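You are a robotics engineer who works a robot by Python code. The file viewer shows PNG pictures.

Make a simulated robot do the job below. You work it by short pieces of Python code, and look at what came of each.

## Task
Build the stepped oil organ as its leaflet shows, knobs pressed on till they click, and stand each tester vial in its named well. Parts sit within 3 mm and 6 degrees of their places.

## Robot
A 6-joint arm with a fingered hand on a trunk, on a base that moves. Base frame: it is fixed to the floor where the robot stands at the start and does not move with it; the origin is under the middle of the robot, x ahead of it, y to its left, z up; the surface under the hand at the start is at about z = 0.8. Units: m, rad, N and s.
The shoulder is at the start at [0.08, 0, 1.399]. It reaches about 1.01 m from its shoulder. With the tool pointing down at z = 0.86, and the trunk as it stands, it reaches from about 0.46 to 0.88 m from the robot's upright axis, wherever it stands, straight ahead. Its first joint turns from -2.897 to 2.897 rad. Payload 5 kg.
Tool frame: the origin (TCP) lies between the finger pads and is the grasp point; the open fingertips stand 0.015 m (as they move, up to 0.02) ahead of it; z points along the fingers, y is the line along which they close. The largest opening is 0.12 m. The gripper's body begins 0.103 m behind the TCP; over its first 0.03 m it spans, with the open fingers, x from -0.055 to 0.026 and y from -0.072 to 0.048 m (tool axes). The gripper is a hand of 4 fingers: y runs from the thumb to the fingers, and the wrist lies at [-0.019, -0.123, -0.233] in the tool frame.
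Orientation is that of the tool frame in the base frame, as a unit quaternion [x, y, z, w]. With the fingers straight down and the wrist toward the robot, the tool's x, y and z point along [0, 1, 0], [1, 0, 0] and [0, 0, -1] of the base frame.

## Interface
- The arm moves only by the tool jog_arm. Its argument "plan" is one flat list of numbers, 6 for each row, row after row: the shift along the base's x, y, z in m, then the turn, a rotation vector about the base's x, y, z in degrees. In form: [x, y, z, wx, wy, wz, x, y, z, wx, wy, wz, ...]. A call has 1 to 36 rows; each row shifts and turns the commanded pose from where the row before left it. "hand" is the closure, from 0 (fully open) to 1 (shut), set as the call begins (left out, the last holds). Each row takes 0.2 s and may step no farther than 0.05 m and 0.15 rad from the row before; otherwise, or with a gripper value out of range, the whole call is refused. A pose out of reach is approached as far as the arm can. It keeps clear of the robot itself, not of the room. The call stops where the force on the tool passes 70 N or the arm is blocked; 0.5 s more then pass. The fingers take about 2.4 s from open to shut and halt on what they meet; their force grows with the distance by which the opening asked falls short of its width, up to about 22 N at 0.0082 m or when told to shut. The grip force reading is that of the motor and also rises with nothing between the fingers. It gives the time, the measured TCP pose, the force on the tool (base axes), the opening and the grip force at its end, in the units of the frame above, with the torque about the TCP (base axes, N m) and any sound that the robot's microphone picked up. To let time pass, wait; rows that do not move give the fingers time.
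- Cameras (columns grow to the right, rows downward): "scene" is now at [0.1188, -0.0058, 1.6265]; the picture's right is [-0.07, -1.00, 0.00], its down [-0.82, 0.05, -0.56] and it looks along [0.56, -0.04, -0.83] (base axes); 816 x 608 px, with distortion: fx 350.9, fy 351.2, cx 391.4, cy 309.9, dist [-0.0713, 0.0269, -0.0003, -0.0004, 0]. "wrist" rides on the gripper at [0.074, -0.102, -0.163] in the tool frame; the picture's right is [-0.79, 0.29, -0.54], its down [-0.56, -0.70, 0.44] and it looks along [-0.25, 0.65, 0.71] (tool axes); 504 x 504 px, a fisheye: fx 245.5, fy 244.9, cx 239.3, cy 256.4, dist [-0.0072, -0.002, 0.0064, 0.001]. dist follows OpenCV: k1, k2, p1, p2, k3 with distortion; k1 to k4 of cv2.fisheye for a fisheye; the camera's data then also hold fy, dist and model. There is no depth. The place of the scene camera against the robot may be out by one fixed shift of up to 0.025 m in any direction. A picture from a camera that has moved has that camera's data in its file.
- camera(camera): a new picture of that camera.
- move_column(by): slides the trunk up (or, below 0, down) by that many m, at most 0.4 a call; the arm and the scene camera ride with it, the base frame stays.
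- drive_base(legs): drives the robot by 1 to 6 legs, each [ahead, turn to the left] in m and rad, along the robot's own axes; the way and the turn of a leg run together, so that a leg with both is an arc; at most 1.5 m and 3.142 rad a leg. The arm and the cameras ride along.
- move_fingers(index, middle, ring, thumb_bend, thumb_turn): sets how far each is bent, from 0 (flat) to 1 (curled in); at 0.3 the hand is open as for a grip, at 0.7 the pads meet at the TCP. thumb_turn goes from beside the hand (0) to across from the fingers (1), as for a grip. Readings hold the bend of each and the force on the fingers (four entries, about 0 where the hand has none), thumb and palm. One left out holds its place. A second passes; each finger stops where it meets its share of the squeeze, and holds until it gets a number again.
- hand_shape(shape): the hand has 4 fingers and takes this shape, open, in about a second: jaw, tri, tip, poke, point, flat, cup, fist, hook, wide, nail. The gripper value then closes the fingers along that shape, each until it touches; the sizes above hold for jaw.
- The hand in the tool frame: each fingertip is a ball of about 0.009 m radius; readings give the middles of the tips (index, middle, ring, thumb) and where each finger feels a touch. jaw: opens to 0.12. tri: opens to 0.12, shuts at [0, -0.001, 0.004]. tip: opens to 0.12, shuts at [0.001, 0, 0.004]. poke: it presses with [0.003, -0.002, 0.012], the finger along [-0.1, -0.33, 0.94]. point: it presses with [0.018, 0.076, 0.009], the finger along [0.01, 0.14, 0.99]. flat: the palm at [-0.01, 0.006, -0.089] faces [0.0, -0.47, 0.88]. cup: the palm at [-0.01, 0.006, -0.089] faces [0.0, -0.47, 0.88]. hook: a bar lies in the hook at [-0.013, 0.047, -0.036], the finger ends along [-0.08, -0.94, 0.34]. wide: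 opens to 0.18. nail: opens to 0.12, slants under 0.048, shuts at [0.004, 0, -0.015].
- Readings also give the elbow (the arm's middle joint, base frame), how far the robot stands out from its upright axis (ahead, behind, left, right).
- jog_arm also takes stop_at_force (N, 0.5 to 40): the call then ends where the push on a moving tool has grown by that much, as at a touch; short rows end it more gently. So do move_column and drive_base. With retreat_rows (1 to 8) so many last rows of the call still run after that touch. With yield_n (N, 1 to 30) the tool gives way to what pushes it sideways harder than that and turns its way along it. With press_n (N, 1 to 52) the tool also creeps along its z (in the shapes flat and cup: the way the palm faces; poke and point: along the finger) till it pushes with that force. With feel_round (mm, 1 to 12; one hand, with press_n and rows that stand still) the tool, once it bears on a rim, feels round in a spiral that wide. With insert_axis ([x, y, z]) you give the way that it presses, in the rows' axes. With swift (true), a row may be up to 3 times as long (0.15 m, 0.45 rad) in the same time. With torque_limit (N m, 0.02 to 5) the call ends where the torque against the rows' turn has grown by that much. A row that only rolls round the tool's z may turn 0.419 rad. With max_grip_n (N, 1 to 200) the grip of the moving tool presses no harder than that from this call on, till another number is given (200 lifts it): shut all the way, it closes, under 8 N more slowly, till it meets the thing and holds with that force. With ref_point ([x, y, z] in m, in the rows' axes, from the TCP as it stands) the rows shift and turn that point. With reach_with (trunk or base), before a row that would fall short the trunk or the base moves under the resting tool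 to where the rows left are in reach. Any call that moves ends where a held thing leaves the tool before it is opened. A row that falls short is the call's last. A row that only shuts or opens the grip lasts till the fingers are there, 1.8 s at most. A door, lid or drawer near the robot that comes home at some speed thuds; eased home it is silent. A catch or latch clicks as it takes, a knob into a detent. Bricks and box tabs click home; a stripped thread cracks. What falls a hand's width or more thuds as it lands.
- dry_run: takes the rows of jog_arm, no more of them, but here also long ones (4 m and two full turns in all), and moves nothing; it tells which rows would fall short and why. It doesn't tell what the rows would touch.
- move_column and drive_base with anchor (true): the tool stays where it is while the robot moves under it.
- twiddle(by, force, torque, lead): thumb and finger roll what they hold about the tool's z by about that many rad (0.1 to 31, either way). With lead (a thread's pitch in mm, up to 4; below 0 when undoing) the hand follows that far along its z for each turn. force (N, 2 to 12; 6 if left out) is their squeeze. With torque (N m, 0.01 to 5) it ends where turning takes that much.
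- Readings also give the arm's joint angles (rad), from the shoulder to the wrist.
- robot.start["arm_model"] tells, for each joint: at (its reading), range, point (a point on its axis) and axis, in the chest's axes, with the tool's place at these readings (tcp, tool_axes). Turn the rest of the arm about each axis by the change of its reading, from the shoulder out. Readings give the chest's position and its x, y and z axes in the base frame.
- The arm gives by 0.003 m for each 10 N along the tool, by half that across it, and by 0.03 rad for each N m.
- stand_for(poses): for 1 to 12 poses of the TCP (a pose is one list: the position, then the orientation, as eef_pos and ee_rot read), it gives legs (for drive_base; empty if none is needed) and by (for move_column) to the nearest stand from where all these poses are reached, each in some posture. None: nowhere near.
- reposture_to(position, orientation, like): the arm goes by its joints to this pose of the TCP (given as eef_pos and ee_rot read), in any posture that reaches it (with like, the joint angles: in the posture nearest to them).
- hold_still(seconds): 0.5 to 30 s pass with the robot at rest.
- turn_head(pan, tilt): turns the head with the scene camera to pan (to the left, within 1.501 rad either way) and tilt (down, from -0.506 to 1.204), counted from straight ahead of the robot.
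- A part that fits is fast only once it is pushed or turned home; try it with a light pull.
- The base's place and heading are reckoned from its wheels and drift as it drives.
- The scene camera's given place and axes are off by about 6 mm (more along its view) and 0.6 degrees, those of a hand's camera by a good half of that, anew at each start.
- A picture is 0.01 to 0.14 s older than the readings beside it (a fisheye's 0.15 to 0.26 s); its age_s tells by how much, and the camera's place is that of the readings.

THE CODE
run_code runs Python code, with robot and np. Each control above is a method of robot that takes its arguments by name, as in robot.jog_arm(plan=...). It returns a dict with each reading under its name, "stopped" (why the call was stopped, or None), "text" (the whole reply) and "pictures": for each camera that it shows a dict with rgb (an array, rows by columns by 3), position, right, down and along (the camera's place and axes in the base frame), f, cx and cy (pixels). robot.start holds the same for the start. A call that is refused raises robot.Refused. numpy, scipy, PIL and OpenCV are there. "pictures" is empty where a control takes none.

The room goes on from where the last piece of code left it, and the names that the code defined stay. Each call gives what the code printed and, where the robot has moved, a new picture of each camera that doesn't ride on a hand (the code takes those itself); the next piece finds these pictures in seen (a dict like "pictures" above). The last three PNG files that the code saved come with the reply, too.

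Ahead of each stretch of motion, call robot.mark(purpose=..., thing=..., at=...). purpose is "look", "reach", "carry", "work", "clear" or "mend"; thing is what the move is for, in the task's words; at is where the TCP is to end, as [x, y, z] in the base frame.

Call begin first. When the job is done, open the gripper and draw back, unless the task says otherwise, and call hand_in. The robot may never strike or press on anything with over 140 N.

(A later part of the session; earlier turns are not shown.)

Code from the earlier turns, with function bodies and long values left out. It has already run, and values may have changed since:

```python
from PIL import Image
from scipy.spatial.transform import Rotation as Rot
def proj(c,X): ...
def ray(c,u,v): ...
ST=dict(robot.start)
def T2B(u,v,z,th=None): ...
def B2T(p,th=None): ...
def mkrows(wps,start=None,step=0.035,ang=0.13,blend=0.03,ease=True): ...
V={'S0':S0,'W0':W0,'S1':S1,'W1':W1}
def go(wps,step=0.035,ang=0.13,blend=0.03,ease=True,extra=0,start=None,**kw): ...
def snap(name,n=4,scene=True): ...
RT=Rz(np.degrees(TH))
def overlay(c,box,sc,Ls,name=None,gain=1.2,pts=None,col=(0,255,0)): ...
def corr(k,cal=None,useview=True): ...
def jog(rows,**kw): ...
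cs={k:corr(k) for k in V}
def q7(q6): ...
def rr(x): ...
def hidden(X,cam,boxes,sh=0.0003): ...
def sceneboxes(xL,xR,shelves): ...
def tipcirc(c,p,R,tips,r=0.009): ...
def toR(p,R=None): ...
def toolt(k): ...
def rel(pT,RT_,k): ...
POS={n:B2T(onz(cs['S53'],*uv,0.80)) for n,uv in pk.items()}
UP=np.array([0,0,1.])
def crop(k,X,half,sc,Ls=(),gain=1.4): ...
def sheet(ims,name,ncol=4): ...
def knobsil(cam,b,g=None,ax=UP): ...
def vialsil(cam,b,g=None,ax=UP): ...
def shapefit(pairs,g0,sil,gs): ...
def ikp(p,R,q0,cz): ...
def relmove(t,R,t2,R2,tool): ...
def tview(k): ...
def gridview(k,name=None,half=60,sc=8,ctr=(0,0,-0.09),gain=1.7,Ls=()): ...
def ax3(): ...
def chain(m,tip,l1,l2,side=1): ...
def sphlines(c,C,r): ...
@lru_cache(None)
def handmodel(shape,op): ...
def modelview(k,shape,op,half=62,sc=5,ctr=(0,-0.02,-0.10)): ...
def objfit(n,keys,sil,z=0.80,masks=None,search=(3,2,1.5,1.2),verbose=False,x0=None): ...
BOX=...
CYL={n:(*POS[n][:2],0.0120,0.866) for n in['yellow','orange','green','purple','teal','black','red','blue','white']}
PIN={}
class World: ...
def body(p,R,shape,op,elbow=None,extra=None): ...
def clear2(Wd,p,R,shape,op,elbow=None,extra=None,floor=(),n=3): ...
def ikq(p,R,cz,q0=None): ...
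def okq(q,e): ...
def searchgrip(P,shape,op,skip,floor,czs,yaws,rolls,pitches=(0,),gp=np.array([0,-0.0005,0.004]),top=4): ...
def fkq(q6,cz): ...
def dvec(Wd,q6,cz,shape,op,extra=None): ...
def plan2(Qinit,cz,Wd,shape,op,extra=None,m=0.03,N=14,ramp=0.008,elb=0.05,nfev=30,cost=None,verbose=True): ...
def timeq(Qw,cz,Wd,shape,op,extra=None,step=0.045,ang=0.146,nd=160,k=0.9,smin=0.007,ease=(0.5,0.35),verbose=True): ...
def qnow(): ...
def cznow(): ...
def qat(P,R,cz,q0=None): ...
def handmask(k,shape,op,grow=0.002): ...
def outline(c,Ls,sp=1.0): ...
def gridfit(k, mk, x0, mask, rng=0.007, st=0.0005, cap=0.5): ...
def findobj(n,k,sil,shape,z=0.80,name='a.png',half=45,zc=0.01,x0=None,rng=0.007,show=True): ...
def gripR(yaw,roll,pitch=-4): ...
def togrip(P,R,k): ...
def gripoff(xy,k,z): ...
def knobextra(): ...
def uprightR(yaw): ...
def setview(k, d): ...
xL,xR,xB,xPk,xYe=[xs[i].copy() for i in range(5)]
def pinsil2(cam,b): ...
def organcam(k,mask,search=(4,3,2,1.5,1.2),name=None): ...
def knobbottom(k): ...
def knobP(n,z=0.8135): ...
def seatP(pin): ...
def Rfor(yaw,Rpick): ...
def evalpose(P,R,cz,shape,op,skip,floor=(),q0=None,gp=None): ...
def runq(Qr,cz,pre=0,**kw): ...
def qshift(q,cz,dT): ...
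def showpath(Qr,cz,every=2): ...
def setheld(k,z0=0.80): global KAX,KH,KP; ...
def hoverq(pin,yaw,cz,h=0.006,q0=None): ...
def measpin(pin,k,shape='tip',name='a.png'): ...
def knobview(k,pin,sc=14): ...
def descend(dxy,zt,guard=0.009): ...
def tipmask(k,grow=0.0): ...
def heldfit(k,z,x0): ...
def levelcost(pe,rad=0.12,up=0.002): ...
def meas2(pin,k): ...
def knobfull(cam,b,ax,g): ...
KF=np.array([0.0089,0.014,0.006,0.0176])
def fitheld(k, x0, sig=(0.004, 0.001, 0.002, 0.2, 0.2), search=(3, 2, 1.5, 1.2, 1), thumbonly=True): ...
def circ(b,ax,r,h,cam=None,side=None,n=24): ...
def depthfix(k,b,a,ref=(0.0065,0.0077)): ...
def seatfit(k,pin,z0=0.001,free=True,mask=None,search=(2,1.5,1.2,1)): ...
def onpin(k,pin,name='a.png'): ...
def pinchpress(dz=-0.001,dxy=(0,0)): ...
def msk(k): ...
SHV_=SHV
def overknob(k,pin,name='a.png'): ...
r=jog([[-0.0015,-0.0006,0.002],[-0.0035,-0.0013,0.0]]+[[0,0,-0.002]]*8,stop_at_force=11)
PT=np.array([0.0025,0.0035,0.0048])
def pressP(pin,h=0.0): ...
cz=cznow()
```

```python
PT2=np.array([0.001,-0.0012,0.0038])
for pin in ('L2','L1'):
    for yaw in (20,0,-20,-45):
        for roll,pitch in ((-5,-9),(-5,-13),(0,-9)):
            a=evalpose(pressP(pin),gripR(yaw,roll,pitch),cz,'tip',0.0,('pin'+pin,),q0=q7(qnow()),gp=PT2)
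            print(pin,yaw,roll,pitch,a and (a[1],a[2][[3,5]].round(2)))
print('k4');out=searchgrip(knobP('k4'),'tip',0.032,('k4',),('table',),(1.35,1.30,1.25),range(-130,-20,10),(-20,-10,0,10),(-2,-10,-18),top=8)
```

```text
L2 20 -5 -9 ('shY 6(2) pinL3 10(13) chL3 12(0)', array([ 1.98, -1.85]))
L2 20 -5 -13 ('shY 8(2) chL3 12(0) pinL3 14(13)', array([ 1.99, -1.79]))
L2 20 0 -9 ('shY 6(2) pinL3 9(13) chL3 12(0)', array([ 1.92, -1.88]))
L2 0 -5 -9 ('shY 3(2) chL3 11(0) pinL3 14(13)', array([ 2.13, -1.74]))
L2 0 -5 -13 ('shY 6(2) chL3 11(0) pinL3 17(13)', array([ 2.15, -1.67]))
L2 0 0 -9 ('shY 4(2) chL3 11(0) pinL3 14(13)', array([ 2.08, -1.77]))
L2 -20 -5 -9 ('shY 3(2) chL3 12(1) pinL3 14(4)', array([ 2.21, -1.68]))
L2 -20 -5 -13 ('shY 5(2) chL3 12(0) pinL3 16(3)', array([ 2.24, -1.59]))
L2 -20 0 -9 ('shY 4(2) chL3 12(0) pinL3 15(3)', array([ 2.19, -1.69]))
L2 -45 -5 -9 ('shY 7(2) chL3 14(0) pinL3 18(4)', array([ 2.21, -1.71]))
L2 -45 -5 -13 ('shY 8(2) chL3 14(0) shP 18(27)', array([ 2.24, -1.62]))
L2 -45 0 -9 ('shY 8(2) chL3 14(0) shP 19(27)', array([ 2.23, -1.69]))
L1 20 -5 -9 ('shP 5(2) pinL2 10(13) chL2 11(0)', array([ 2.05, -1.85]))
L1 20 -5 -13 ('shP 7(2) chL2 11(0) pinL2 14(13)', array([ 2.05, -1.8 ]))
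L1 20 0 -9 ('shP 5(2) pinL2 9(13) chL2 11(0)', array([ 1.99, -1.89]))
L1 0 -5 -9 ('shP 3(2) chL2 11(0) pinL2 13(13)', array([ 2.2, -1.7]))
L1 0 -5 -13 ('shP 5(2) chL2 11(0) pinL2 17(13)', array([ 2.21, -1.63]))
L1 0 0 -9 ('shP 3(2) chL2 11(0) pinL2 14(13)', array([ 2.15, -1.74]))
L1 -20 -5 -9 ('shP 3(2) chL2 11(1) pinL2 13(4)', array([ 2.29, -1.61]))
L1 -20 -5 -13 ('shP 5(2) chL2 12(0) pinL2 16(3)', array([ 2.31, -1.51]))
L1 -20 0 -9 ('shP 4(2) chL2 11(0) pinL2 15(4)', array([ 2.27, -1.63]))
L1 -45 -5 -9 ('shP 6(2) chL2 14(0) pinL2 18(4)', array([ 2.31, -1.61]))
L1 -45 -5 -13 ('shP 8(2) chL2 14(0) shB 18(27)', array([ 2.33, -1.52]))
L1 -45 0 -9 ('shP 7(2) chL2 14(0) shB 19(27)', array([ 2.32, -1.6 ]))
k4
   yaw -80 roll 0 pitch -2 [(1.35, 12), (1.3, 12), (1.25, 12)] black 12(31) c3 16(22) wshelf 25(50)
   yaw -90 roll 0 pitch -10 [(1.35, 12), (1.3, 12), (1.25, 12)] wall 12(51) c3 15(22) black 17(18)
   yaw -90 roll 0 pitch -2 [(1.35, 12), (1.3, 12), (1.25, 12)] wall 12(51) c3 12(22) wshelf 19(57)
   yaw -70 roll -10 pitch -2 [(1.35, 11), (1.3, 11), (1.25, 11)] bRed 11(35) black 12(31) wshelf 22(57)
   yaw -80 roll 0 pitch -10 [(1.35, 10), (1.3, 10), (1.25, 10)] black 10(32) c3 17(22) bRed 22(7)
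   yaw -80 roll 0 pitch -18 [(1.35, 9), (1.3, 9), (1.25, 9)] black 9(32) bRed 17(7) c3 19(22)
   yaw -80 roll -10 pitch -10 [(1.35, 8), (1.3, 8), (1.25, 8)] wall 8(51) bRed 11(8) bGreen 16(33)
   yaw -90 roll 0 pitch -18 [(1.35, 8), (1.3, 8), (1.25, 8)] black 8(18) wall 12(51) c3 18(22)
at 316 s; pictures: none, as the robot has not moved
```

```python
PT3=np.array([0.002,0.0015,0.0043]);Rn=gripR(20,-5,-7)
def hop(pin,k,Rn):
    p,R=toolt(k);pe=pressP(pin,0.005)-Rn@PT3
    W_=[(p+RT@[-0.004,0,0.005],R),(p+RT@[-0.03,0,0.005],R),(pe+RT@[-0.006,0,0.022],Rn),(pe,Rn)]
    Wd=World(('pin'+pin,))
    rows=mkrows(W_,start=(p,R),step=0.018,ang=0.1,blend=0.012);pp,RR=p.copy(),R.copy();out=[]
    for rw in rows:
        pp=pp+rw[:3];RR=Rot.from_rotvec(rw[3:],degrees=True).as_matrix()@RR;out.append(clear2(Wd,pp,RR,'tip',0.0,n=1)[1])
    print(out)
    return [rel(a,b,k) for a,b in W_]
def overknob2(k,pin,name='a.png'):
    overknob(k,pin,name);p,R=toolt(k);d=B2T(pressP(pin)-(p+R@PT3));print('press point offset',(d*1000).round(1));return d
wp=hop('L2','W100',Rn)
robot.mark(purpose='mend',thing='brass knob',at=[round(float(t),3) for t in wp[-1][0]-[0,0,0.005]])
go(wp,step=0.018,ang=0.1,blend=0.012)
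snap('101',scene=False);d=overknob2('W101','L2');print(ST['fingertips'])
```

```text
['pinL3 5(0)', 'pinL3 8(0)', 'pinL3 16(0)', 'shY 21(0)', 'shY 24(0)', 'shY 15(1)', 'shY 10(2)']
t 318.2 stop None | T [ 0.6305 -0.0689  0.9557] ypr [20.  -6.  -5.1] F [-0.2, 1.1, 0.3] Tq [-0.03, -0.02, 0.02] w 0.0 g 10.5 cz 1.3007 q [0.894, 0.428, 0.0, 1.993, 0.686, -1.902, -0.789]
    {"joints allow a turn about the tool's z of": [1.92, -0.175]}
   now [ 0.6308 -0.0698  0.955 ] [19.96 -5.98 -5.19] err mm [ 0.3  0.7 -1. ] rows 7
edgefit n 1005 med 0.25 inl 0.79
W101 cam shift [2.6 1.2 2.2] [0.08 0.29 0.03]
knob top - tips mid (mm) [  4.3   1.5 -13.3]
press point offset [ 1.  -0.5 -4.1]
[[0.0036, 0.0041, 0.0055], [-0.0107, -0.0053, -0.059], [-0.0333, -0.0077, -0.069], [-0.0011, -0.0088, 0.004]]
at 320 s; pictures: scene, a.png
```

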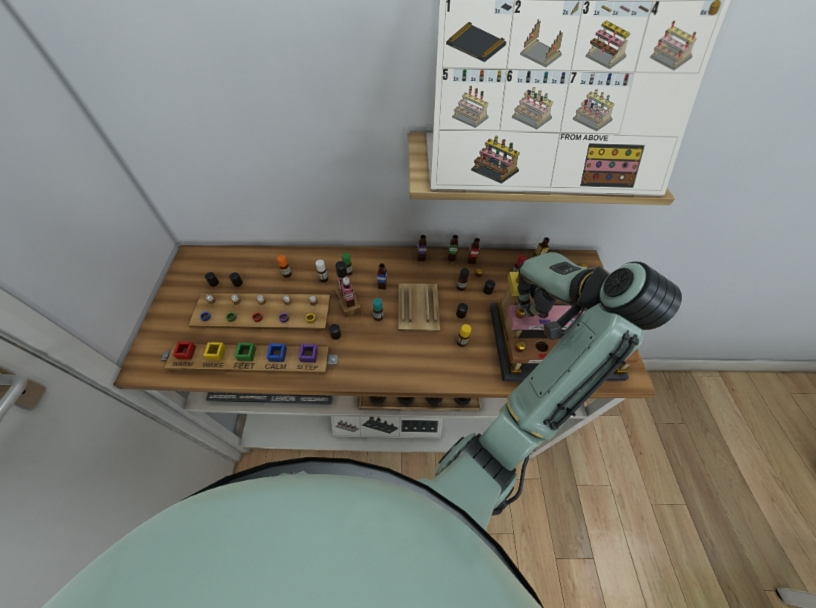

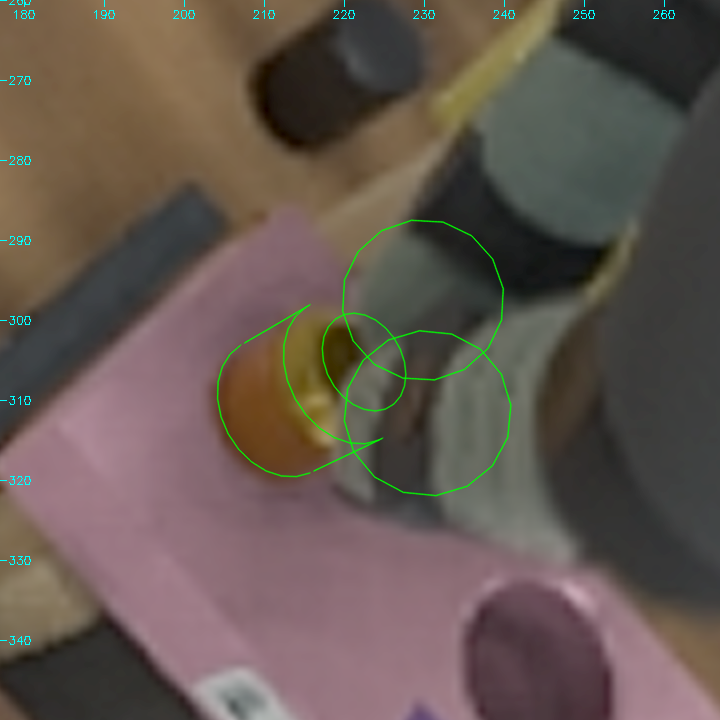

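```python
r=jog([[0.0005,-0.0003,-0.002]]+[[0,0,-0.002]]*8,stop_at_force=11)
snap('102',scene=False);d=overknob2('W102','L2');print(ST['fingertips'])
```

```text
t 324.1 stop stopped in row 9: the force on the tool changed by as much as was asked; the commanded pose now lies on the row's line, as far along as the tool got | T [ 0.6323 -0.0705  0.9486] ypr [19.9 -6.5 -5.5] F [2.0, 0.6, 3.2] Tq [-0.01, -0.01, 0.02] w 0.0 g 4.8 cz 1.3006 q [0.895, 0.412, 0.0, 1.984, 0.684, -1.876, -0.806]
    {"joints allow a turn about the tool's z of": [1.92, -0.349], 'heard': 'snap', 'stopped in row 9': "the force on the tool changed by as much as was asked; the commanded pose now lies on the row's line, as far along as the tool got"}
   now [ 0.6316 -0.0699  0.9476] [19.84 -6.53 -5.6 ] moved [ 0.8 -0.1 -7.5] F_T [1.9 1.  3.2] ff [0.1, 0.1, 0.1, 0.0, 0.0, 0.1]
edgefit n 1036 med 0.27 inl 0.75
W102 cam shift [0.8 2.  2.3] [-0.05  0.12  0.01]
knob top - tips mid (mm) [ 4.1  2.5 -5.1]
press point offset [-1.2  0.1  4.2]
[[0.0042, 0.0025, 0.0041], [-0.0108, -0.0045, -0.0617], [-0.0324, -0.0068, -0.0724], [-0.0011, -0.0111, 0.0047]]
at 324 s; pictures: scene, a.png
```

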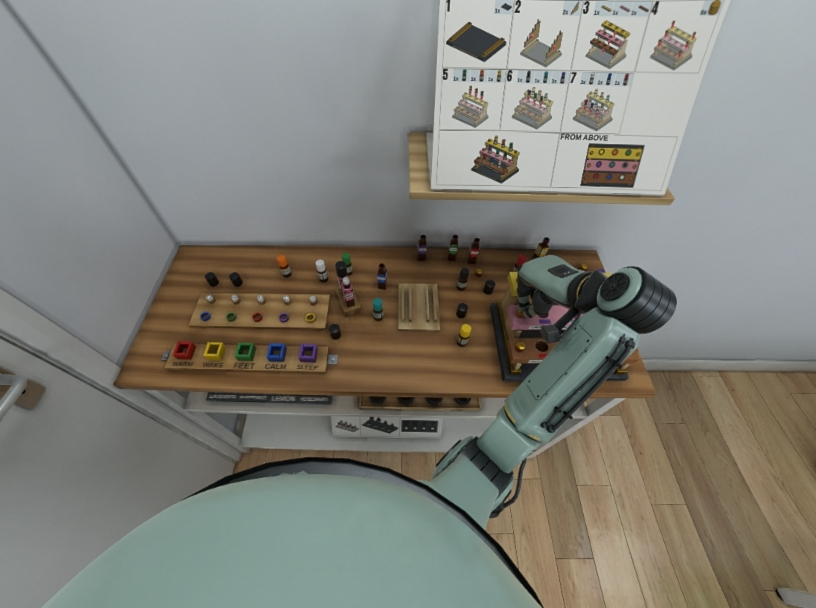

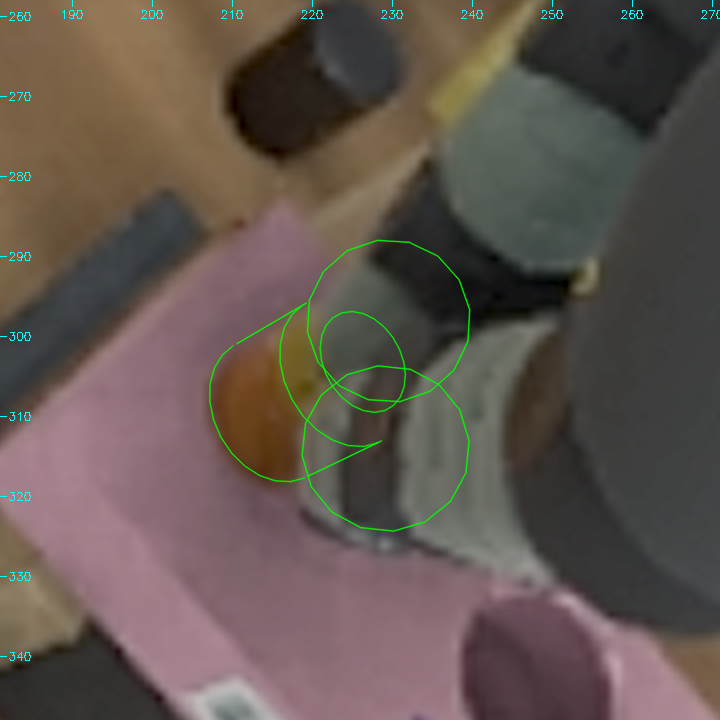

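```python
def hop(pin,k,Rn,lift=0.011):
    p,R=toolt(k);pe=pressP(pin,0.005)-Rn@PT3
    W_=[(p+RT@[-0.001,0,lift],R),(p+RT@[-0.03,0,lift],R),(pe+RT@[-0.006,0,0.022],Rn),(pe,Rn)]
    Wd=World(('pin'+pin,))
    rows=mkrows(W_,start=(p,R),step=0.016,ang=0.1,blend=0.008);pp,RR=p.copy(),R.copy();out=[]
    for rw in rows:
        pp=pp+rw[:3];RR=Rot.from_rotvec(rw[3:],degrees=True).as_matrix()@RR;out.append(clear2(Wd,pp,RR,'tip',0.0,n=1)[1])
    print(out)
    return [rel(a,b,k) for a,b in W_]
PT3=np.array([0.002,0.0005,0.0043])
wp=hop('L1','W102',gripR(19,-5,-6))
robot.mark(purpose='mend',thing='brass knob',at=[round(float(t),3) for t in wp[-1][0]-[0,0,0.005]])
go(wp,step=0.016,ang=0.1,blend=0.008)
snap('103',scene=False);d=overknob2('W103','L1');print(ST['fingertips'])
```

```text
['pinL2 5(0)', 'pinL2 8(0)', 'pinL2 11(0)', 'pinL2 17(0)', 'shP 21(0)', 'shP 23(1)', 'shP 13(1)', 'shP 8(2)']
t 325.9 stop None | T [ 0.5716 -0.0709  0.9168] ypr [19.4 -5.6 -4.1] F [0.2, -0.4, 0.0] Tq [-0.02, 0.01, 0.03] w 0.0 g 10.3 cz 1.3007 q [0.997, 0.295, 0.0, 2.068, 0.726, -1.913, -0.866]
    {"joints allow a turn about the tool's z of": [1.92, -0.175]}
   now [ 0.5711 -0.0703  0.9165] [19.31 -5.73 -4.26] err mm [-1.6  0.1 -0.1] rows 8
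edgefit n 559 med 0.24 inl 0.84
W103 cam shift [3.8 2.3 2.5] [-0.04  0.37 -0.05]
knob top - tips mid (mm) [  7.3   2.2 -14.5]
press point offset [ 3.9 -0.1 -5.2]
[[0.0032, 0.004, 0.0046], [-0.0116, -0.0053, -0.056], [-0.0334, -0.0081, -0.0658], [-0.0011, -0.0111, 0.0047]]
at 327 s; pictures: scene, a.png
```

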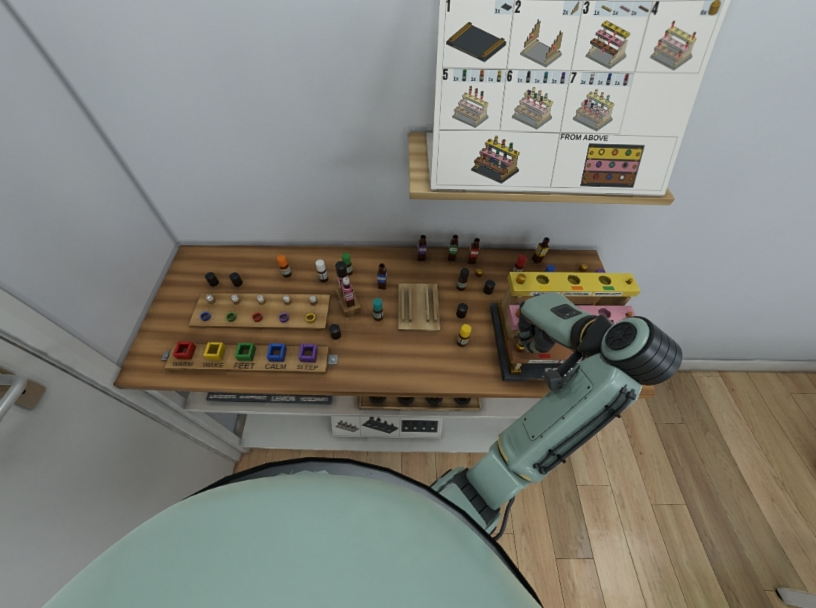

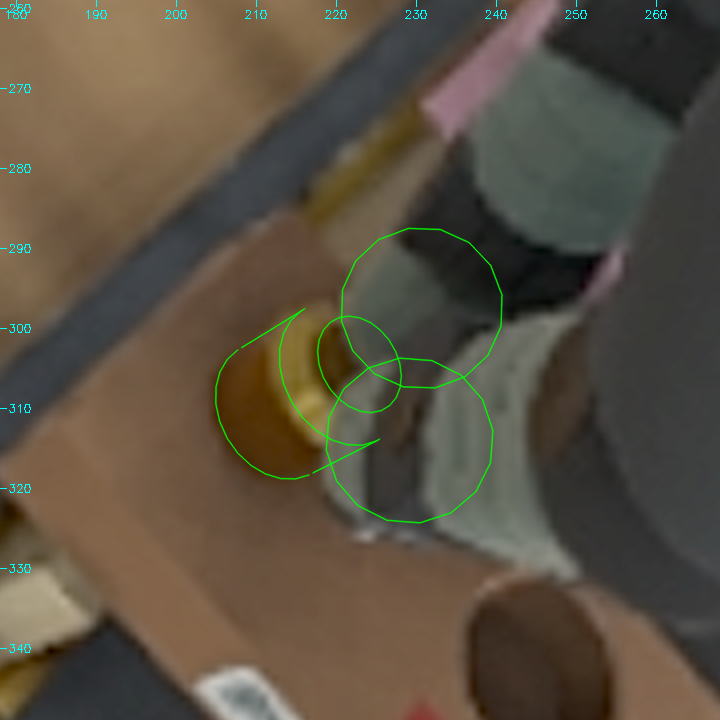

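```python
r=jog([[0.0025,0,-0.002]]+[[0,0,-0.002]]*8,stop_at_force=10)
snap('104');d=overknob2('W104','L1');print(ST['fingertips'])
```

```text
t 331.9 stop stopped in row 9: the force on the tool changed by as much as was asked; the commanded pose now lies on the row's line, as far along as the tool got | T [ 0.5755 -0.0709  0.9085] ypr [19.3 -6.  -4.5] F [0.1, 0.6, 2.3] Tq [0.0, 0.01, 0.0] w 0.0 g 4.6 cz 1.3006 q [0.991, 0.283, 0.0, 2.053, 0.719, -1.883, -0.885]
    {"joints allow a turn about the tool's z of": [2.094, -0.175], 'heard': 'snap', 'stopped in row 9': "the force on the tool changed by as much as was asked; the commanded pose now lies on the row's line, as far along as the tool got"}
   now [ 0.5739 -0.0723  0.9086] [19.24 -6.05 -4.63] moved [ 2.8 -2.  -7.8] F_T [-0.   0.6  2.3] ff [0.0, 0.0, 0.0, 0.0, 0.1, 0.1]
edgefit n 561 med 0.24 inl 0.84
W104 cam shift [2.3 1.  3. ] [-0.17  0.37 -0.14]
knob top - tips mid (mm) [ 2.3  3.4 -6.7]
press point offset [-0.3  0.1  3.2]
[[0.0017, 0.0035, 0.0043], [-0.0114, -0.0049, -0.0612], [-0.0338, -0.0073, -0.071], [-0.0023, -0.0096, 0.0041]]
at 332 s; pictures: scene, a.png
```

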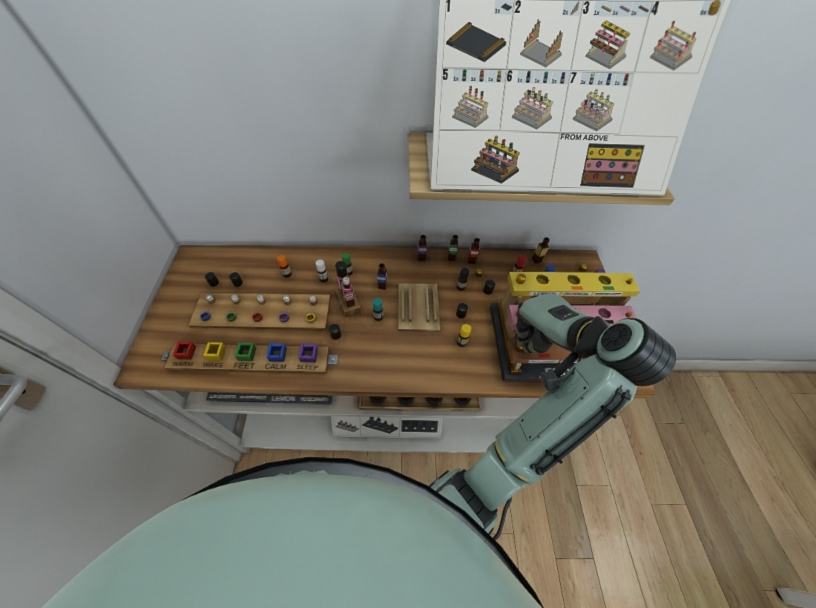

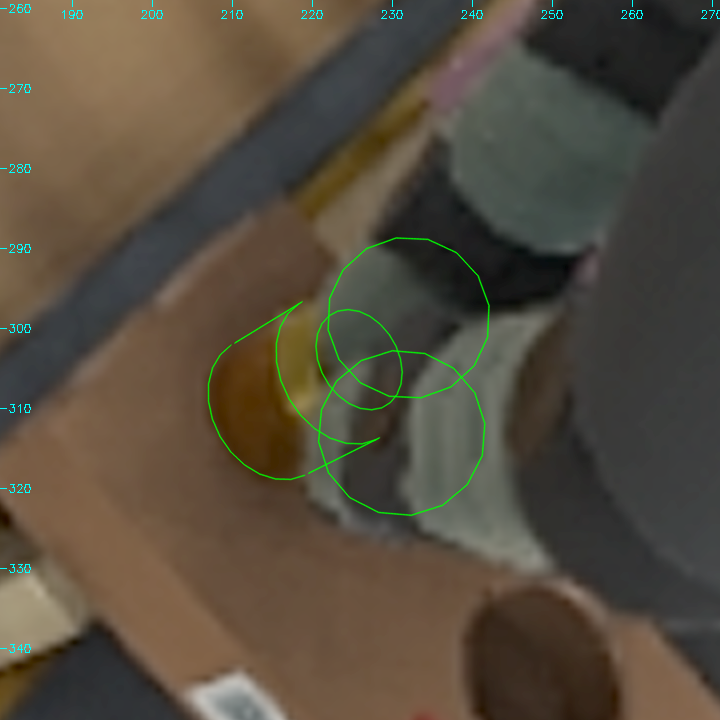

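```python
SHV=SHV_
def visible(k,P,marg=0.004):
    c=cs[k];u=proj(c,P)
    if not(15<u[0]<490 and 15<u[1]<490) or np.hypot(u[0]-239,u[1]-256)>245: return False
    B=sceneboxes(xL,xR,[xB,xPk,xYe])
    if hidden(np.array([P]),c['position'],B)[0]: return False
    if k[0]=='W':
        m=handmask(k,'tip',max(0.002,round(V[k]['st']['gripper_width'],3)))
        if m[int(u[1]),int(u[0])]: return False
    return True
KEYS=['W72','W73','W77','W80','W85','W86','W89','W90','W95','W98','W100','W101','W103']
def refine(n,sil,zc,keys=KEYS,x0=None):
    x0=POS[n][:2] if x0 is None else np.array(x0)
    ks=[k for k in keys if visible(k,T2B(*x0,0.8+zc)) and visible(k,T2B(*x0,0.803))]
    if not ks: print(n,'not seen');return None,[]
    M={k:handmask(k,'tip',max(0.002,round(V[k]['st']['gripper_width'],3))) for k in ks}
    xy=objfit(n,ks,sil,masks=M,x0=x0);print(n,xy.round(4),'was',x0.round(4),ks)
    return xy,[crop(k,T2B(*xy,0.8+zc),28,5,sil(cs[k]['position'],T2B(*xy,0.8)),gain=1.5) for k in (ks[0],ks[-1])]
ims=[];NEW={}
for n in ('k4','k5','k6'):
    NEW[n],im=refine(n,knobsil,0.009);ims+=im
for n in ('black','red','blue','purple','yellow'):
    NEW[n],im=refine(n,vialsil,0.033);ims+=im
sheet(ims,'a.png',4)
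```

```text
k4 [ 0.8421 -0.0352] was [ 0.841 -0.036] ['W77', 'W80', 'W85', 'W86', 'W89', 'W90', 'W95', 'W98', 'W100', 'W101', 'W103']
k5 [ 0.795  -0.1526] was [ 0.7946 -0.1541] ['W77', 'W80']
k6 [ 0.8661 -0.3286] was [ 0.8637 -0.3288] ['W72', 'W73', 'W77', 'W80', 'W90', 'W95', 'W98', 'W100', 'W103']
black [0.798  0.0168] was [0.7982 0.0156] ['W77', 'W80', 'W85', 'W86', 'W89', 'W90', 'W95', 'W98', 'W100', 'W101', 'W103']
red [ 0.846  -0.1379] was [ 0.8475 -0.1387] ['W72', 'W73', 'W77', 'W80']
blue [ 0.8132 -0.204 ] was [ 0.8118 -0.2042] ['W77', 'W80']
purple [ 0.8028 -0.3303] was [ 0.8006 -0.3309] ['W77', 'W80']
yellow [0.6316 0.0308] was [0.632  0.0305] ['W72', 'W73', 'W77', 'W80', 'W85', 'W86', 'W89', 'W90', 'W95', 'W98', 'W100', 'W101', 'W103']
at 332 s; pictures: a.png
```

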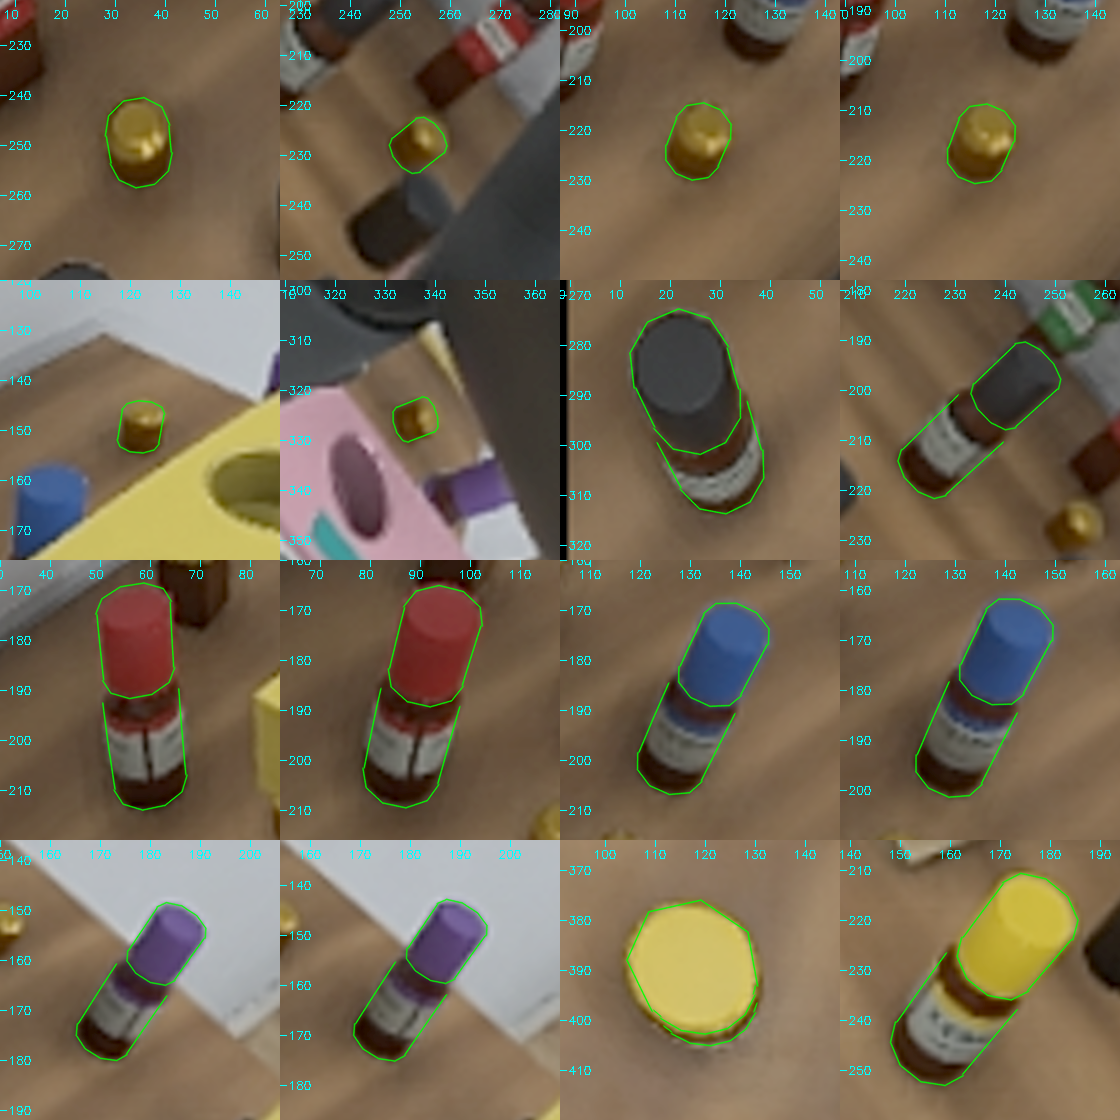

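```python
for n,xy_ in NEW.items():
    POS[n][:2]=xy_;CYL[n]=(xy_[0],xy_[1])+tuple(CYL[n][2:])
def boxedges(lo,hi):
    L=[]
    for i in range(3):
        j,k=[a for a in range(3) if a!=i]
        for a in (lo[j],hi[j]):
            for b in (lo[k],hi[k]):
                p=np.zeros(3);q=np.zeros(3);p[i]=lo[i];q[i]=hi[i];p[j]=q[j]=a;p[k]=q[k]=b;L.append((T2B(*p),T2B(*q)))
    return L
Ls=boxedges(*BOX['wshelf'])
for n in ('bRed','bGreen','bYel','bPurp','c3','c2'):
    c_=CYL[n];Ls+=circ(T2B(c_[0],c_[1],0.8),UP,c_[2],0)+circ(T2B(c_[0],c_[1],0.8),UP,c_[2],c_[3]-0.8)
cs['S104']=corr('S104')
Image.fromarray(np.hstack([overlay(cs[k],(0,0,504,504),2,Ls,gain=1.3) for k in ('W104','W72')])).save('a.png')
Image.fromarray(overlay(cs['S104'],(390,110,700,400),4,Ls,gain=1.2)).save('b.png')
```

```text
at 332 s; pictures: b.png
```

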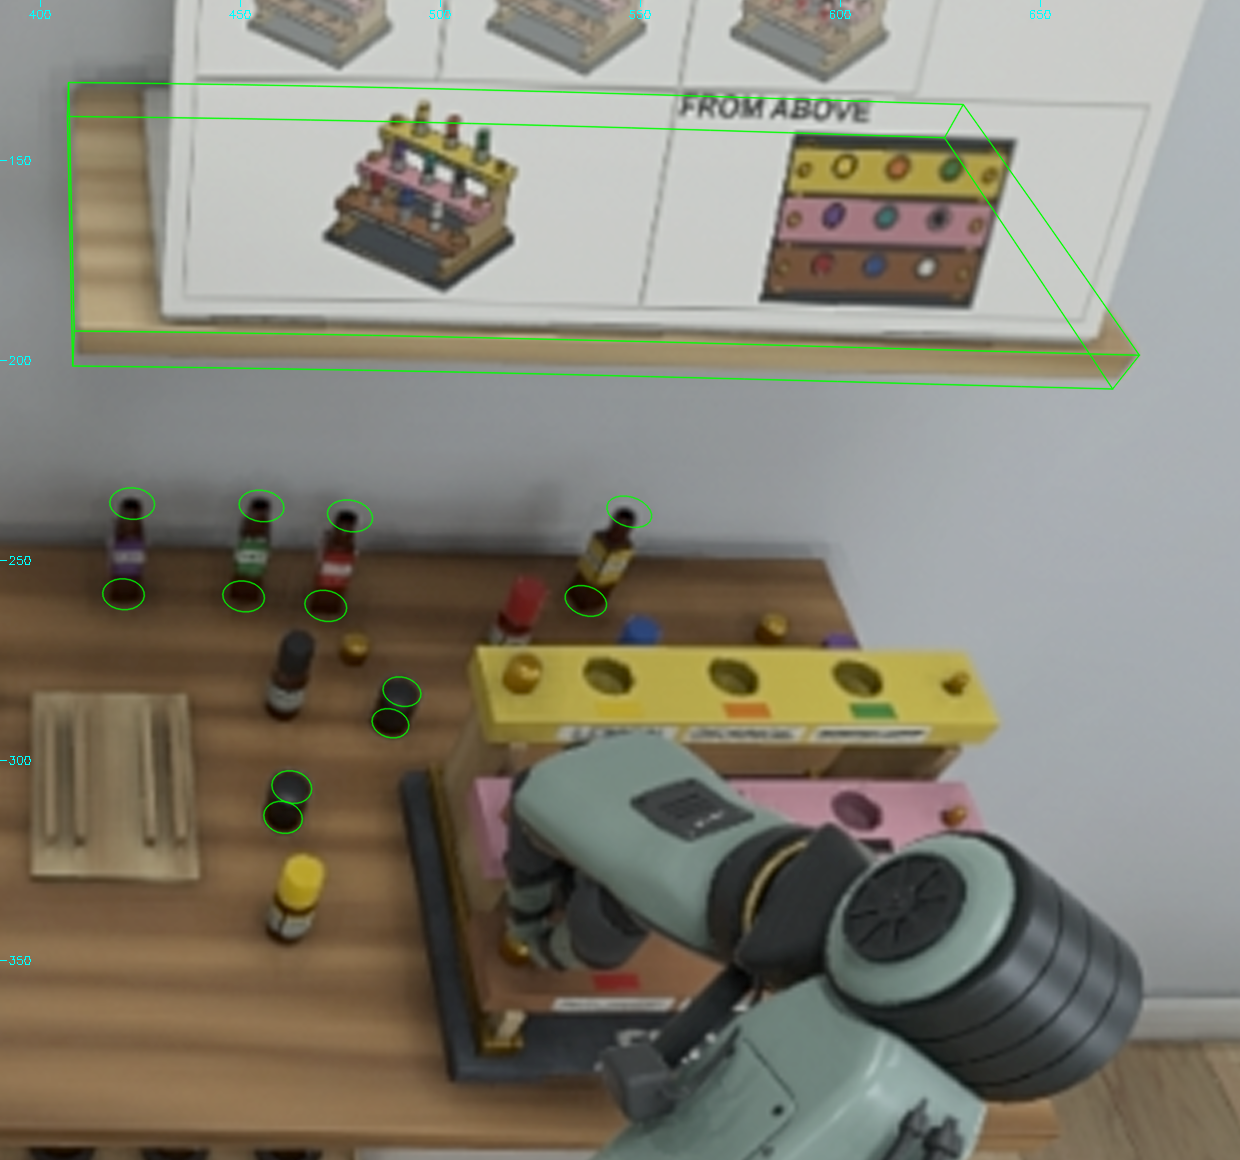

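```python
Image.fromarray(overlay(cs['W104'],(0,0,504,504),2,Ls,gain=1.3)).save('a.png')
cz=cznow()
for yaw,roll,pitch in ((-80,0,-2),(-85,0,-2),(-85,0,-6),(-83,2,-4),(-80,3,-4),(-87,2,-6)):
    for op in (0.032,0.028):
        a=evalpose(knobP('k4'),gripR(yaw,roll,pitch),cz,'tip',op,('k4',),('table',));print(yaw,roll,pitch,op,a and (a[1],a[2].round(2)))
for pin in ('R1','R2','R3'):
  for cz_ in (1.30,1.36,1.42):
    for y in (-130,-110,-90,-70,-50,0,30):
        b=evalpose(seatP(pin),Rfor(y,gripR(-83,0,-4)),cz_,'tip',0.03,('pin'+pin,),({'1':'shB','2':'shP','3':'shY'}[pin[1]],))
        if b and b[0]>0.005: print('    ',pin,cz_,y,b[1],b[2].round(2))
```

```text
-80 0 -2 0.032 ('black 13(31) c3 17(22) wshelf 25(50)', array([ 0.27,  0.7 ,  0.  ,  1.08, -0.63, -1.51,  1.15]))
-80 0 -2 0.028 ('black 14(31) c3 17(22) wshelf 25(50)', array([ 0.27,  0.7 ,  0.  ,  1.08, -0.63, -1.51,  1.15]))
-85 0 -2 0.032 ('c3 15(22) black 17(31) wall 22(51)', array([ 0.26,  0.73,  0.  ,  1.02, -0.65, -1.54,  1.25]))
-85 0 -2 0.028 ('c3 15(22) black 18(31) wall 22(51)', array([ 0.26,  0.73,  0.  ,  1.02, -0.65, -1.54,  1.25]))
-85 0 -6 0.032 ('c3 16(22) black 17(31) wall 23(51)', array([ 0.24,  0.72,  0.  ,  1.02, -0.72, -1.53,  1.28]))
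-85 0 -6 0.028 ('c3 16(22) black 17(31) wall 23(51)', array([ 0.24,  0.72,  0.  ,  1.02, -0.72, -1.53,  1.28]))
-83 2 -4 0.032 ('black 14(31) c3 14(22) bRed 27(33)', array([ 0.26,  0.68,  0.  ,  1.09, -0.67, -1.51,  1.23]))
-83 2 -4 0.028 ('black 14(31) c3 14(22) bRed 26(27)', array([ 0.26,  0.68,  0.  ,  1.09, -0.67, -1.51,  1.23]))
-80 3 -4 0.032 ('black 10(31) c3 15(22) bRed 28(35)', array([ 0.27,  0.65,  0.  ,  1.15, -0.64, -1.48,  1.18]))
-80 3 -4 0.028 ('black 11(31) c3 15(22) bRed 27(27)', array([ 0.27,  0.65,  0.  ,  1.15, -0.64, -1.48,  1.18]))
-87 2 -6 0.032 ('c3 13(22) black 16(32) wall 24(51)', array([ 0.24,  0.7 ,  0.  ,  1.04, -0.72, -1.53,  1.32]))
-87 2 -6 0.028 ('c3 13(22) black 17(32) wall 24(51)', array([ 0.24,  0.7 ,  0.  ,  1.04, -0.72, -1.53,  1.32]))
     R1 1.3 -110 shP 5(30) chR2 17(27) chR1 27(27) [ 0.81  0.59  0.    1.5  -0.66 -1.73  0.95]
     R1 1.3 -90 shP 19(30) chR2 23(0) chR1 28(27) [ 0.87  0.51  0.    1.64 -0.48 -1.6   0.63]
     R1 1.3 -70 shP 13(1) chR2 16(0) chR1 27(27) [ 0.95  0.47  0.    1.72 -0.22 -1.5   0.28]
     R1 1.36 -110 shP 5(30) chR2 17(27) chR1 27(27) [ 0.81  0.54  0.    1.4  -0.65 -1.61  1.04]
     R1 1.36 -90 shP 19(30) chR2 23(0) chR1 28(27) [ 0.87  0.45  0.    1.55 -0.48 -1.46  0.69]
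     R1 1.36 -70 shP 13(1) chR2 16(0) chR1 27(27) [ 0.95  0.41  0.    1.63 -0.23 -1.35  0.31]
     R1 1.42 -110 shP 5(30) chR2 17(27) chR1 27(27) [ 0.81  0.51  0.    1.27 -0.66 -1.49  1.14]
     R1 1.42 -90 shP 19(30) chR2 23(0) chR1 28(27) [ 0.87  0.42  0.    1.43 -0.49 -1.32  0.77]
     R1 1.42 -70 shP 13(1) chR2 16(0) chR1 27(27) [ 0.95  0.37  0.    1.51 -0.24 -1.2   0.35]
     R2 1.3 -90 wshelf 17(51) shY 20(30) chR3 24(0) [ 0.8   0.65  0.    1.52 -0.52 -1.64  0.67]
     R2 1.3 -70 shY 13(1) chR3 17(0) chR2 27(27) [ 0.87  0.6   0.    1.61 -0.27 -1.54  0.34]
     R2 1.36 -90 wshelf 17(51) shY 20(30) chR3 24(0) [ 0.8   0.59  0.    1.44 -0.52 -1.51  0.74]
     R2 1.36 -70 shY 13(1) chR3 17(0) chR2 27(27) [ 0.87  0.54  0.    1.54 -0.28 -1.41  0.37]
     R2 1.42 -90 wshelf 17(51) shY 20(30) chR3 24(0) [ 0.8   0.55  0.    1.33 -0.52 -1.38  0.81]
     R2 1.42 -70 shY 13(1) chR3 17(0) chR2 27(27) [ 0.87  0.49  0.    1.43 -0.29 -1.26  0.42]
     R3 1.3 -50 chR3 25(27) shY 34(27) wshelf 34(38) [ 0.88  0.73  0.    1.49 -0.04 -1.51  0.05]
     R3 1.3 0 chR3 23(27) shY 34(27) wshelf 35(35) [ 1.04  0.89  0.    1.16  0.57 -1.59 -0.82]
     R3 1.3 30 chR3 24(27) wshelf 32(36) shY 34(27) [ 1.06  1.17  0.    0.57  0.72 -1.66 -1.41]
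     R3 1.36 -50 chR3 25(27) shY 34(27) wshelf 34(38) [ 0.88  0.66  0.    1.43 -0.04 -1.38  0.06]
     R3 1.36 0 chR3 23(27) shY 34(27) wshelf 35(35) [ 1.04  0.84  0.    1.09  0.57 -1.48 -0.89]
     R3 1.42 -50 chR3 25(27) shY 34(27) wshelf 34(38) [ 0.88  0.61  0.    1.34 -0.04 -1.24  0.06]
     R3 1.42 0 chR3 23(27) shY 34(27) wshelf 35(35) [ 1.04  0.81  0.    0.98  0.58 -1.36 -0.97]
at 332 s; pictures: a.png
```

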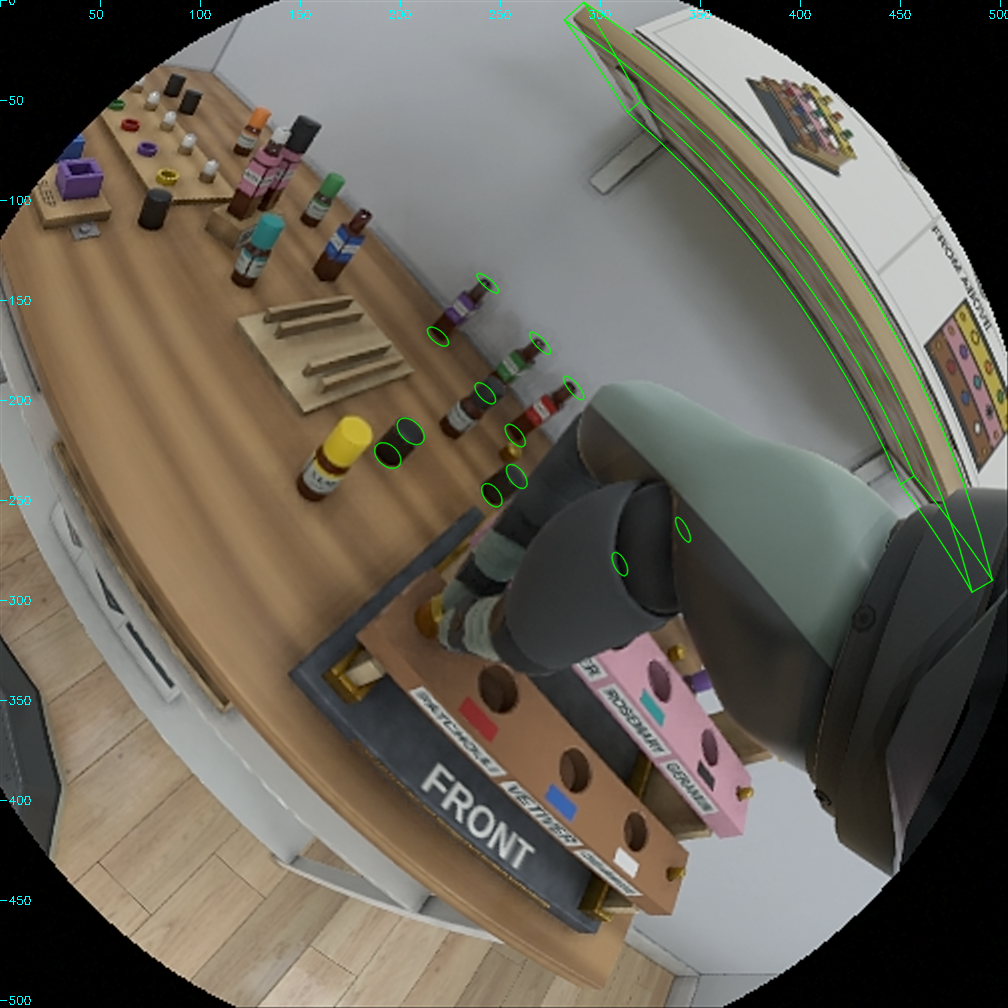

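```python
def wallpt(k,u,v,U=0.945):
    c=cs[k];r=B2T(ray(c,u,v));o=B2T(c['position']);return o+r*(U-o[0])/r[0]
print(wallpt('W104',299,92),wallpt('W104',324,68),wallpt('W104',432,238),wallpt('W104',445,228))
Wd=World(());op=0.030
qg=qat(knobP('k4'),gripR(-85,0,-3),cz)
for h,pitch in ((0.025,-10),(0.035,-15),(0.045,-20),(0.06,-25)):
    a=evalpose(knobP('k4')+[0,0,h],gripR(-85,0,pitch),cz,'tip',op,(),q0=q7(qg));print(h,pitch,a and (a[1],a[2].round(2)))
qh=qat(knobP('k4')+[0,0,0.035],gripR(-85,0,-16),cz,qg)
q0=qnow();q1=qshift(q0,cz,[-0.002,0,0.012])
Qi=[q1,qshift(q0,cz,[-0.01,0.04,0.03]),qat(T2B(0.60,0.02,0.94),gripR(-40,0,-15),cz),qat(T2B(0.70,0.0,0.91),gripR(-80,0,-30),cz),qat(T2B(0.80,-0.025,0.885),gripR(-85,0,-28),cz),qh]
Qo=plan2(Qi,cz,Wd,'tip',op,m=0.03,N=18,nfev=40)
Qr=timeq(np.vstack([q0,Qo]),cz,Wd,'tip',op,smin=0.01);showpath(Qr,cz)
```

```text
[0.945  0.1264 1.037 ] [0.945  0.1298 1.113 ] [ 0.945  -0.2811  1.0828] [ 0.945  -0.2775  1.12  ]
0.025 -10 ('k4 15(27) black 18(30) wshelf 20(50)', array([ 0.21,  0.71,  0.  ,  1.08, -0.79, -1.56,  1.26]))
0.035 -15 ('black 18(30) k4 21(27) wall 25(51)', array([ 0.19,  0.69,  0.  ,  1.09, -0.88, -1.55,  1.28]))
0.045 -20 ('black 19(29) bRed 25(27) wall 26(51)', array([ 0.16,  0.68,  0.  ,  1.09, -0.97, -1.54,  1.31]))
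0.06 -25 ('black 21(29) bRed 25(27) wall 27(51)', array([ 0.14,  0.67,  0.  ,  1.1 , -1.06, -1.54,  1.32]))
opt 2.5s 0.383
rows 24 len 0.42 shP -5@0%(1) chL2 -0@0%(0) pinL2 7@0%(13) pinL1 8@0%(27) shB 17@0%(27) black 18@100%(30) q6 -1.94 q4 1.09
   [ 0.576 -0.074  0.908] [19. -6. -5.] [ 0.99  0.28  2.05  0.72 -1.88 -0.88]
   [ 0.573 -0.073  0.922] [19. -6. -5.] [ 0.99  0.3   2.08  0.73 -1.91 -0.85]
   [ 0.566 -0.057  0.929] [16. -5. -5.] [ 0.97  0.27  2.16  0.68 -1.94 -0.78]
   [ 0.565 -0.027  0.939] [ 5. -4. -5.] [ 0.87  0.22  2.31  0.52 -1.93 -0.58]
   [ 0.583 -0.01   0.945] [-11.  -5.  -4.] [ 0.73  0.18  2.38  0.27 -1.85 -0.32]
   [ 0.61  -0.002  0.948] [-27.  -8.  -2.] [ 0.57  0.16  2.38 -0.   -1.76 -0.05]
   [0.643 0.004 0.95 ] [-42. -12.  -0.] [ 0.4   0.16  2.32 -0.31 -1.67  0.24]
   [0.685 0.007 0.95 ] [-56. -18.   2.] [ 0.24  0.21  2.18 -0.63 -1.59  0.55]
   [0.736 0.002 0.948] [-68. -27.   4.] [ 0.12  0.29  1.93 -0.93 -1.51  0.86]
   [ 0.79  -0.012  0.936] [-74. -34.   4.] [ 0.09  0.41  1.62 -1.13 -1.46  1.1 ]
   [ 0.832 -0.026  0.91 ] [-79. -31.   3.] [ 0.11  0.56  1.34 -1.13 -1.47  1.24]
   [ 0.843 -0.033  0.87 ] [-83. -21.   1.] [ 0.16  0.66  1.14 -0.98 -1.52  1.28]
   [ 0.841 -0.035  0.853] [-85. -16.   0.] [ 0.18  0.69  1.09 -0.9  -1.54  1.29]
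at 332 s; pictures: none, as the robot has not moved
```

```python
BOX['brL']=([0.94,0.116,1.025],[0.95,0.142,1.12]);BOX['brR']=([0.94,-0.292,1.025],[0.95,-0.266,1.12])
Qa=timeq(np.vstack([q0,q1,Qo[1]]),cz,Wd,'tip',0.0,smin=0.008)
Qb=timeq(Qo[1:],cz,Wd,'tip',op,smin=0.012)
print(B2T(fkq(Qo[1],cz)[0]),clear2(Wd,*fkq(Qo[1],cz)[:2],'tip',op))
Qa=timeq(np.vstack([q0,q1,Qo[1],Qo[2]]),cz,Wd,'tip',0.0,smin=0.008)
Qb=timeq(Qo[2:],cz,Wd,'tip',op,smin=0.012)
robot.mark(purpose='clear',thing='brass knob',at=[round(float(t),3) for t in toR(fkq(Qo[2],cz)[0])])
if runq(Qa,cz):
    robot.mark(purpose='reach',thing='brass knob',at=list(toR(knobP('k4')).round(3)))
    if runq(Qb,cz,hand=0.75):
        snap('105');cs['W105']=corr('W105')
        for n,sil,zc in (('black',vialsil,0.03),('red',vialsil,0.03),('blue',vialsil,0.03),('k5',knobsil,0.01)):
            findobj(n,'W105',sil,'tip',zc=zc,rng=0.007,show=False)
        xy=findobj('k4','W105',knobsil,'tip',rng=0.007)
        Image.fromarray(overlay(cs['W105'],(0,0,504,504),2,Ls,gain=1.3)).save('b.png')
```

```text
rows 5 len 0.04 pinL1 0@0%(0) shP 4@0%(2) pinL2 7@0%(13) chL2 11@0%(1) shB 18@0%(0) chL1 36@0%(0) q6 -1.94 q4 2.05
rows 20 len 0.38 shP 16@0%(0) black 18@100%(30) k4 21@100%(27) bRed 24@97%(27) wall 25@100%(51) wshelf 27@95%(50) q6 -1.94 q4 1.09
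[ 0.5644 -0.0517  0.9304] (np.float64(0.01647317902459848), 'shP 16(0) pinL1 30(0) chL2 31(0)')
rows 6 len 0.06 pinL1 0@0%(0) shP 4@0%(2) pinL2 7@0%(13) chL2 11@0%(1) shB 18@0%(0) chL1 36@0%(0) q6 -1.94 q4 2.05
rows 19 len 0.36 black 18@100%(30) k4 21@100%(27) bRed 24@97%(27) wall 25@100%(51) wshelf 27@94%(50) bGreen 28@100%(32) q6 -1.94 q4 1.09
t 333.6 stop None | T [ 0.5616 -0.03    0.936 ] ypr [ 8.2 -3.7 -4.8] F [1.0, -1.1, 1.0] Tq [-0.03, 0.04, -0.02] w 0.0 g 10.3 cz 1.3007 q [0.892, 0.225, 0.0, 2.278, 0.555, -1.932, -0.628]
    {"joints allow a turn about the tool's z of": [1.571, -0.175]}
t 338.3 stop None | T [ 0.8391 -0.0287  0.8502] ypr [-84.8 -15.6   0.1] F [-0.2, -0.2, -0.1] Tq [-0.03, 0.01, 0.0] w 0.0296 g 0.1 cz 1.3007 q [0.183, 0.688, 0.0, 1.089, -0.897, -1.546, 1.293]
    {"joints allow a turn about the tool's z of": [0.524, -2.793]}
black [0.7962 0.0153] grid [0.796  0.0158] score 0.35 vis 1.00 was [0.798  0.0168] tool [ 0.842  -0.0363  0.853 ]
red [ 0.845  -0.1355] grid [ 0.846  -0.1339] score 0.30 vis 0.52 was [ 0.846  -0.1379] tool [ 0.842  -0.0363  0.853 ]
blue [ 0.8065 -0.2036] grid [ 0.8062 -0.2035] score 0.02 vis 0.02 was [ 0.8132 -0.204 ] tool [ 0.842  -0.0363  0.853 ]
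k5 [ 0.7946 -0.1485] grid [ 0.7945 -0.1486] score 0.32 vis 0.57 was [ 0.795  -0.1526] tool [ 0.842  -0.0363  0.853 ]
k4 [ 0.8417 -0.0344] grid [ 0.8421 -0.0337] score 0.35 vis 0.73 was [ 0.8421 -0.0352] tool [ 0.842  -0.0363  0.853 ]
at 338 s; pictures: scene, a.png, b.png
```

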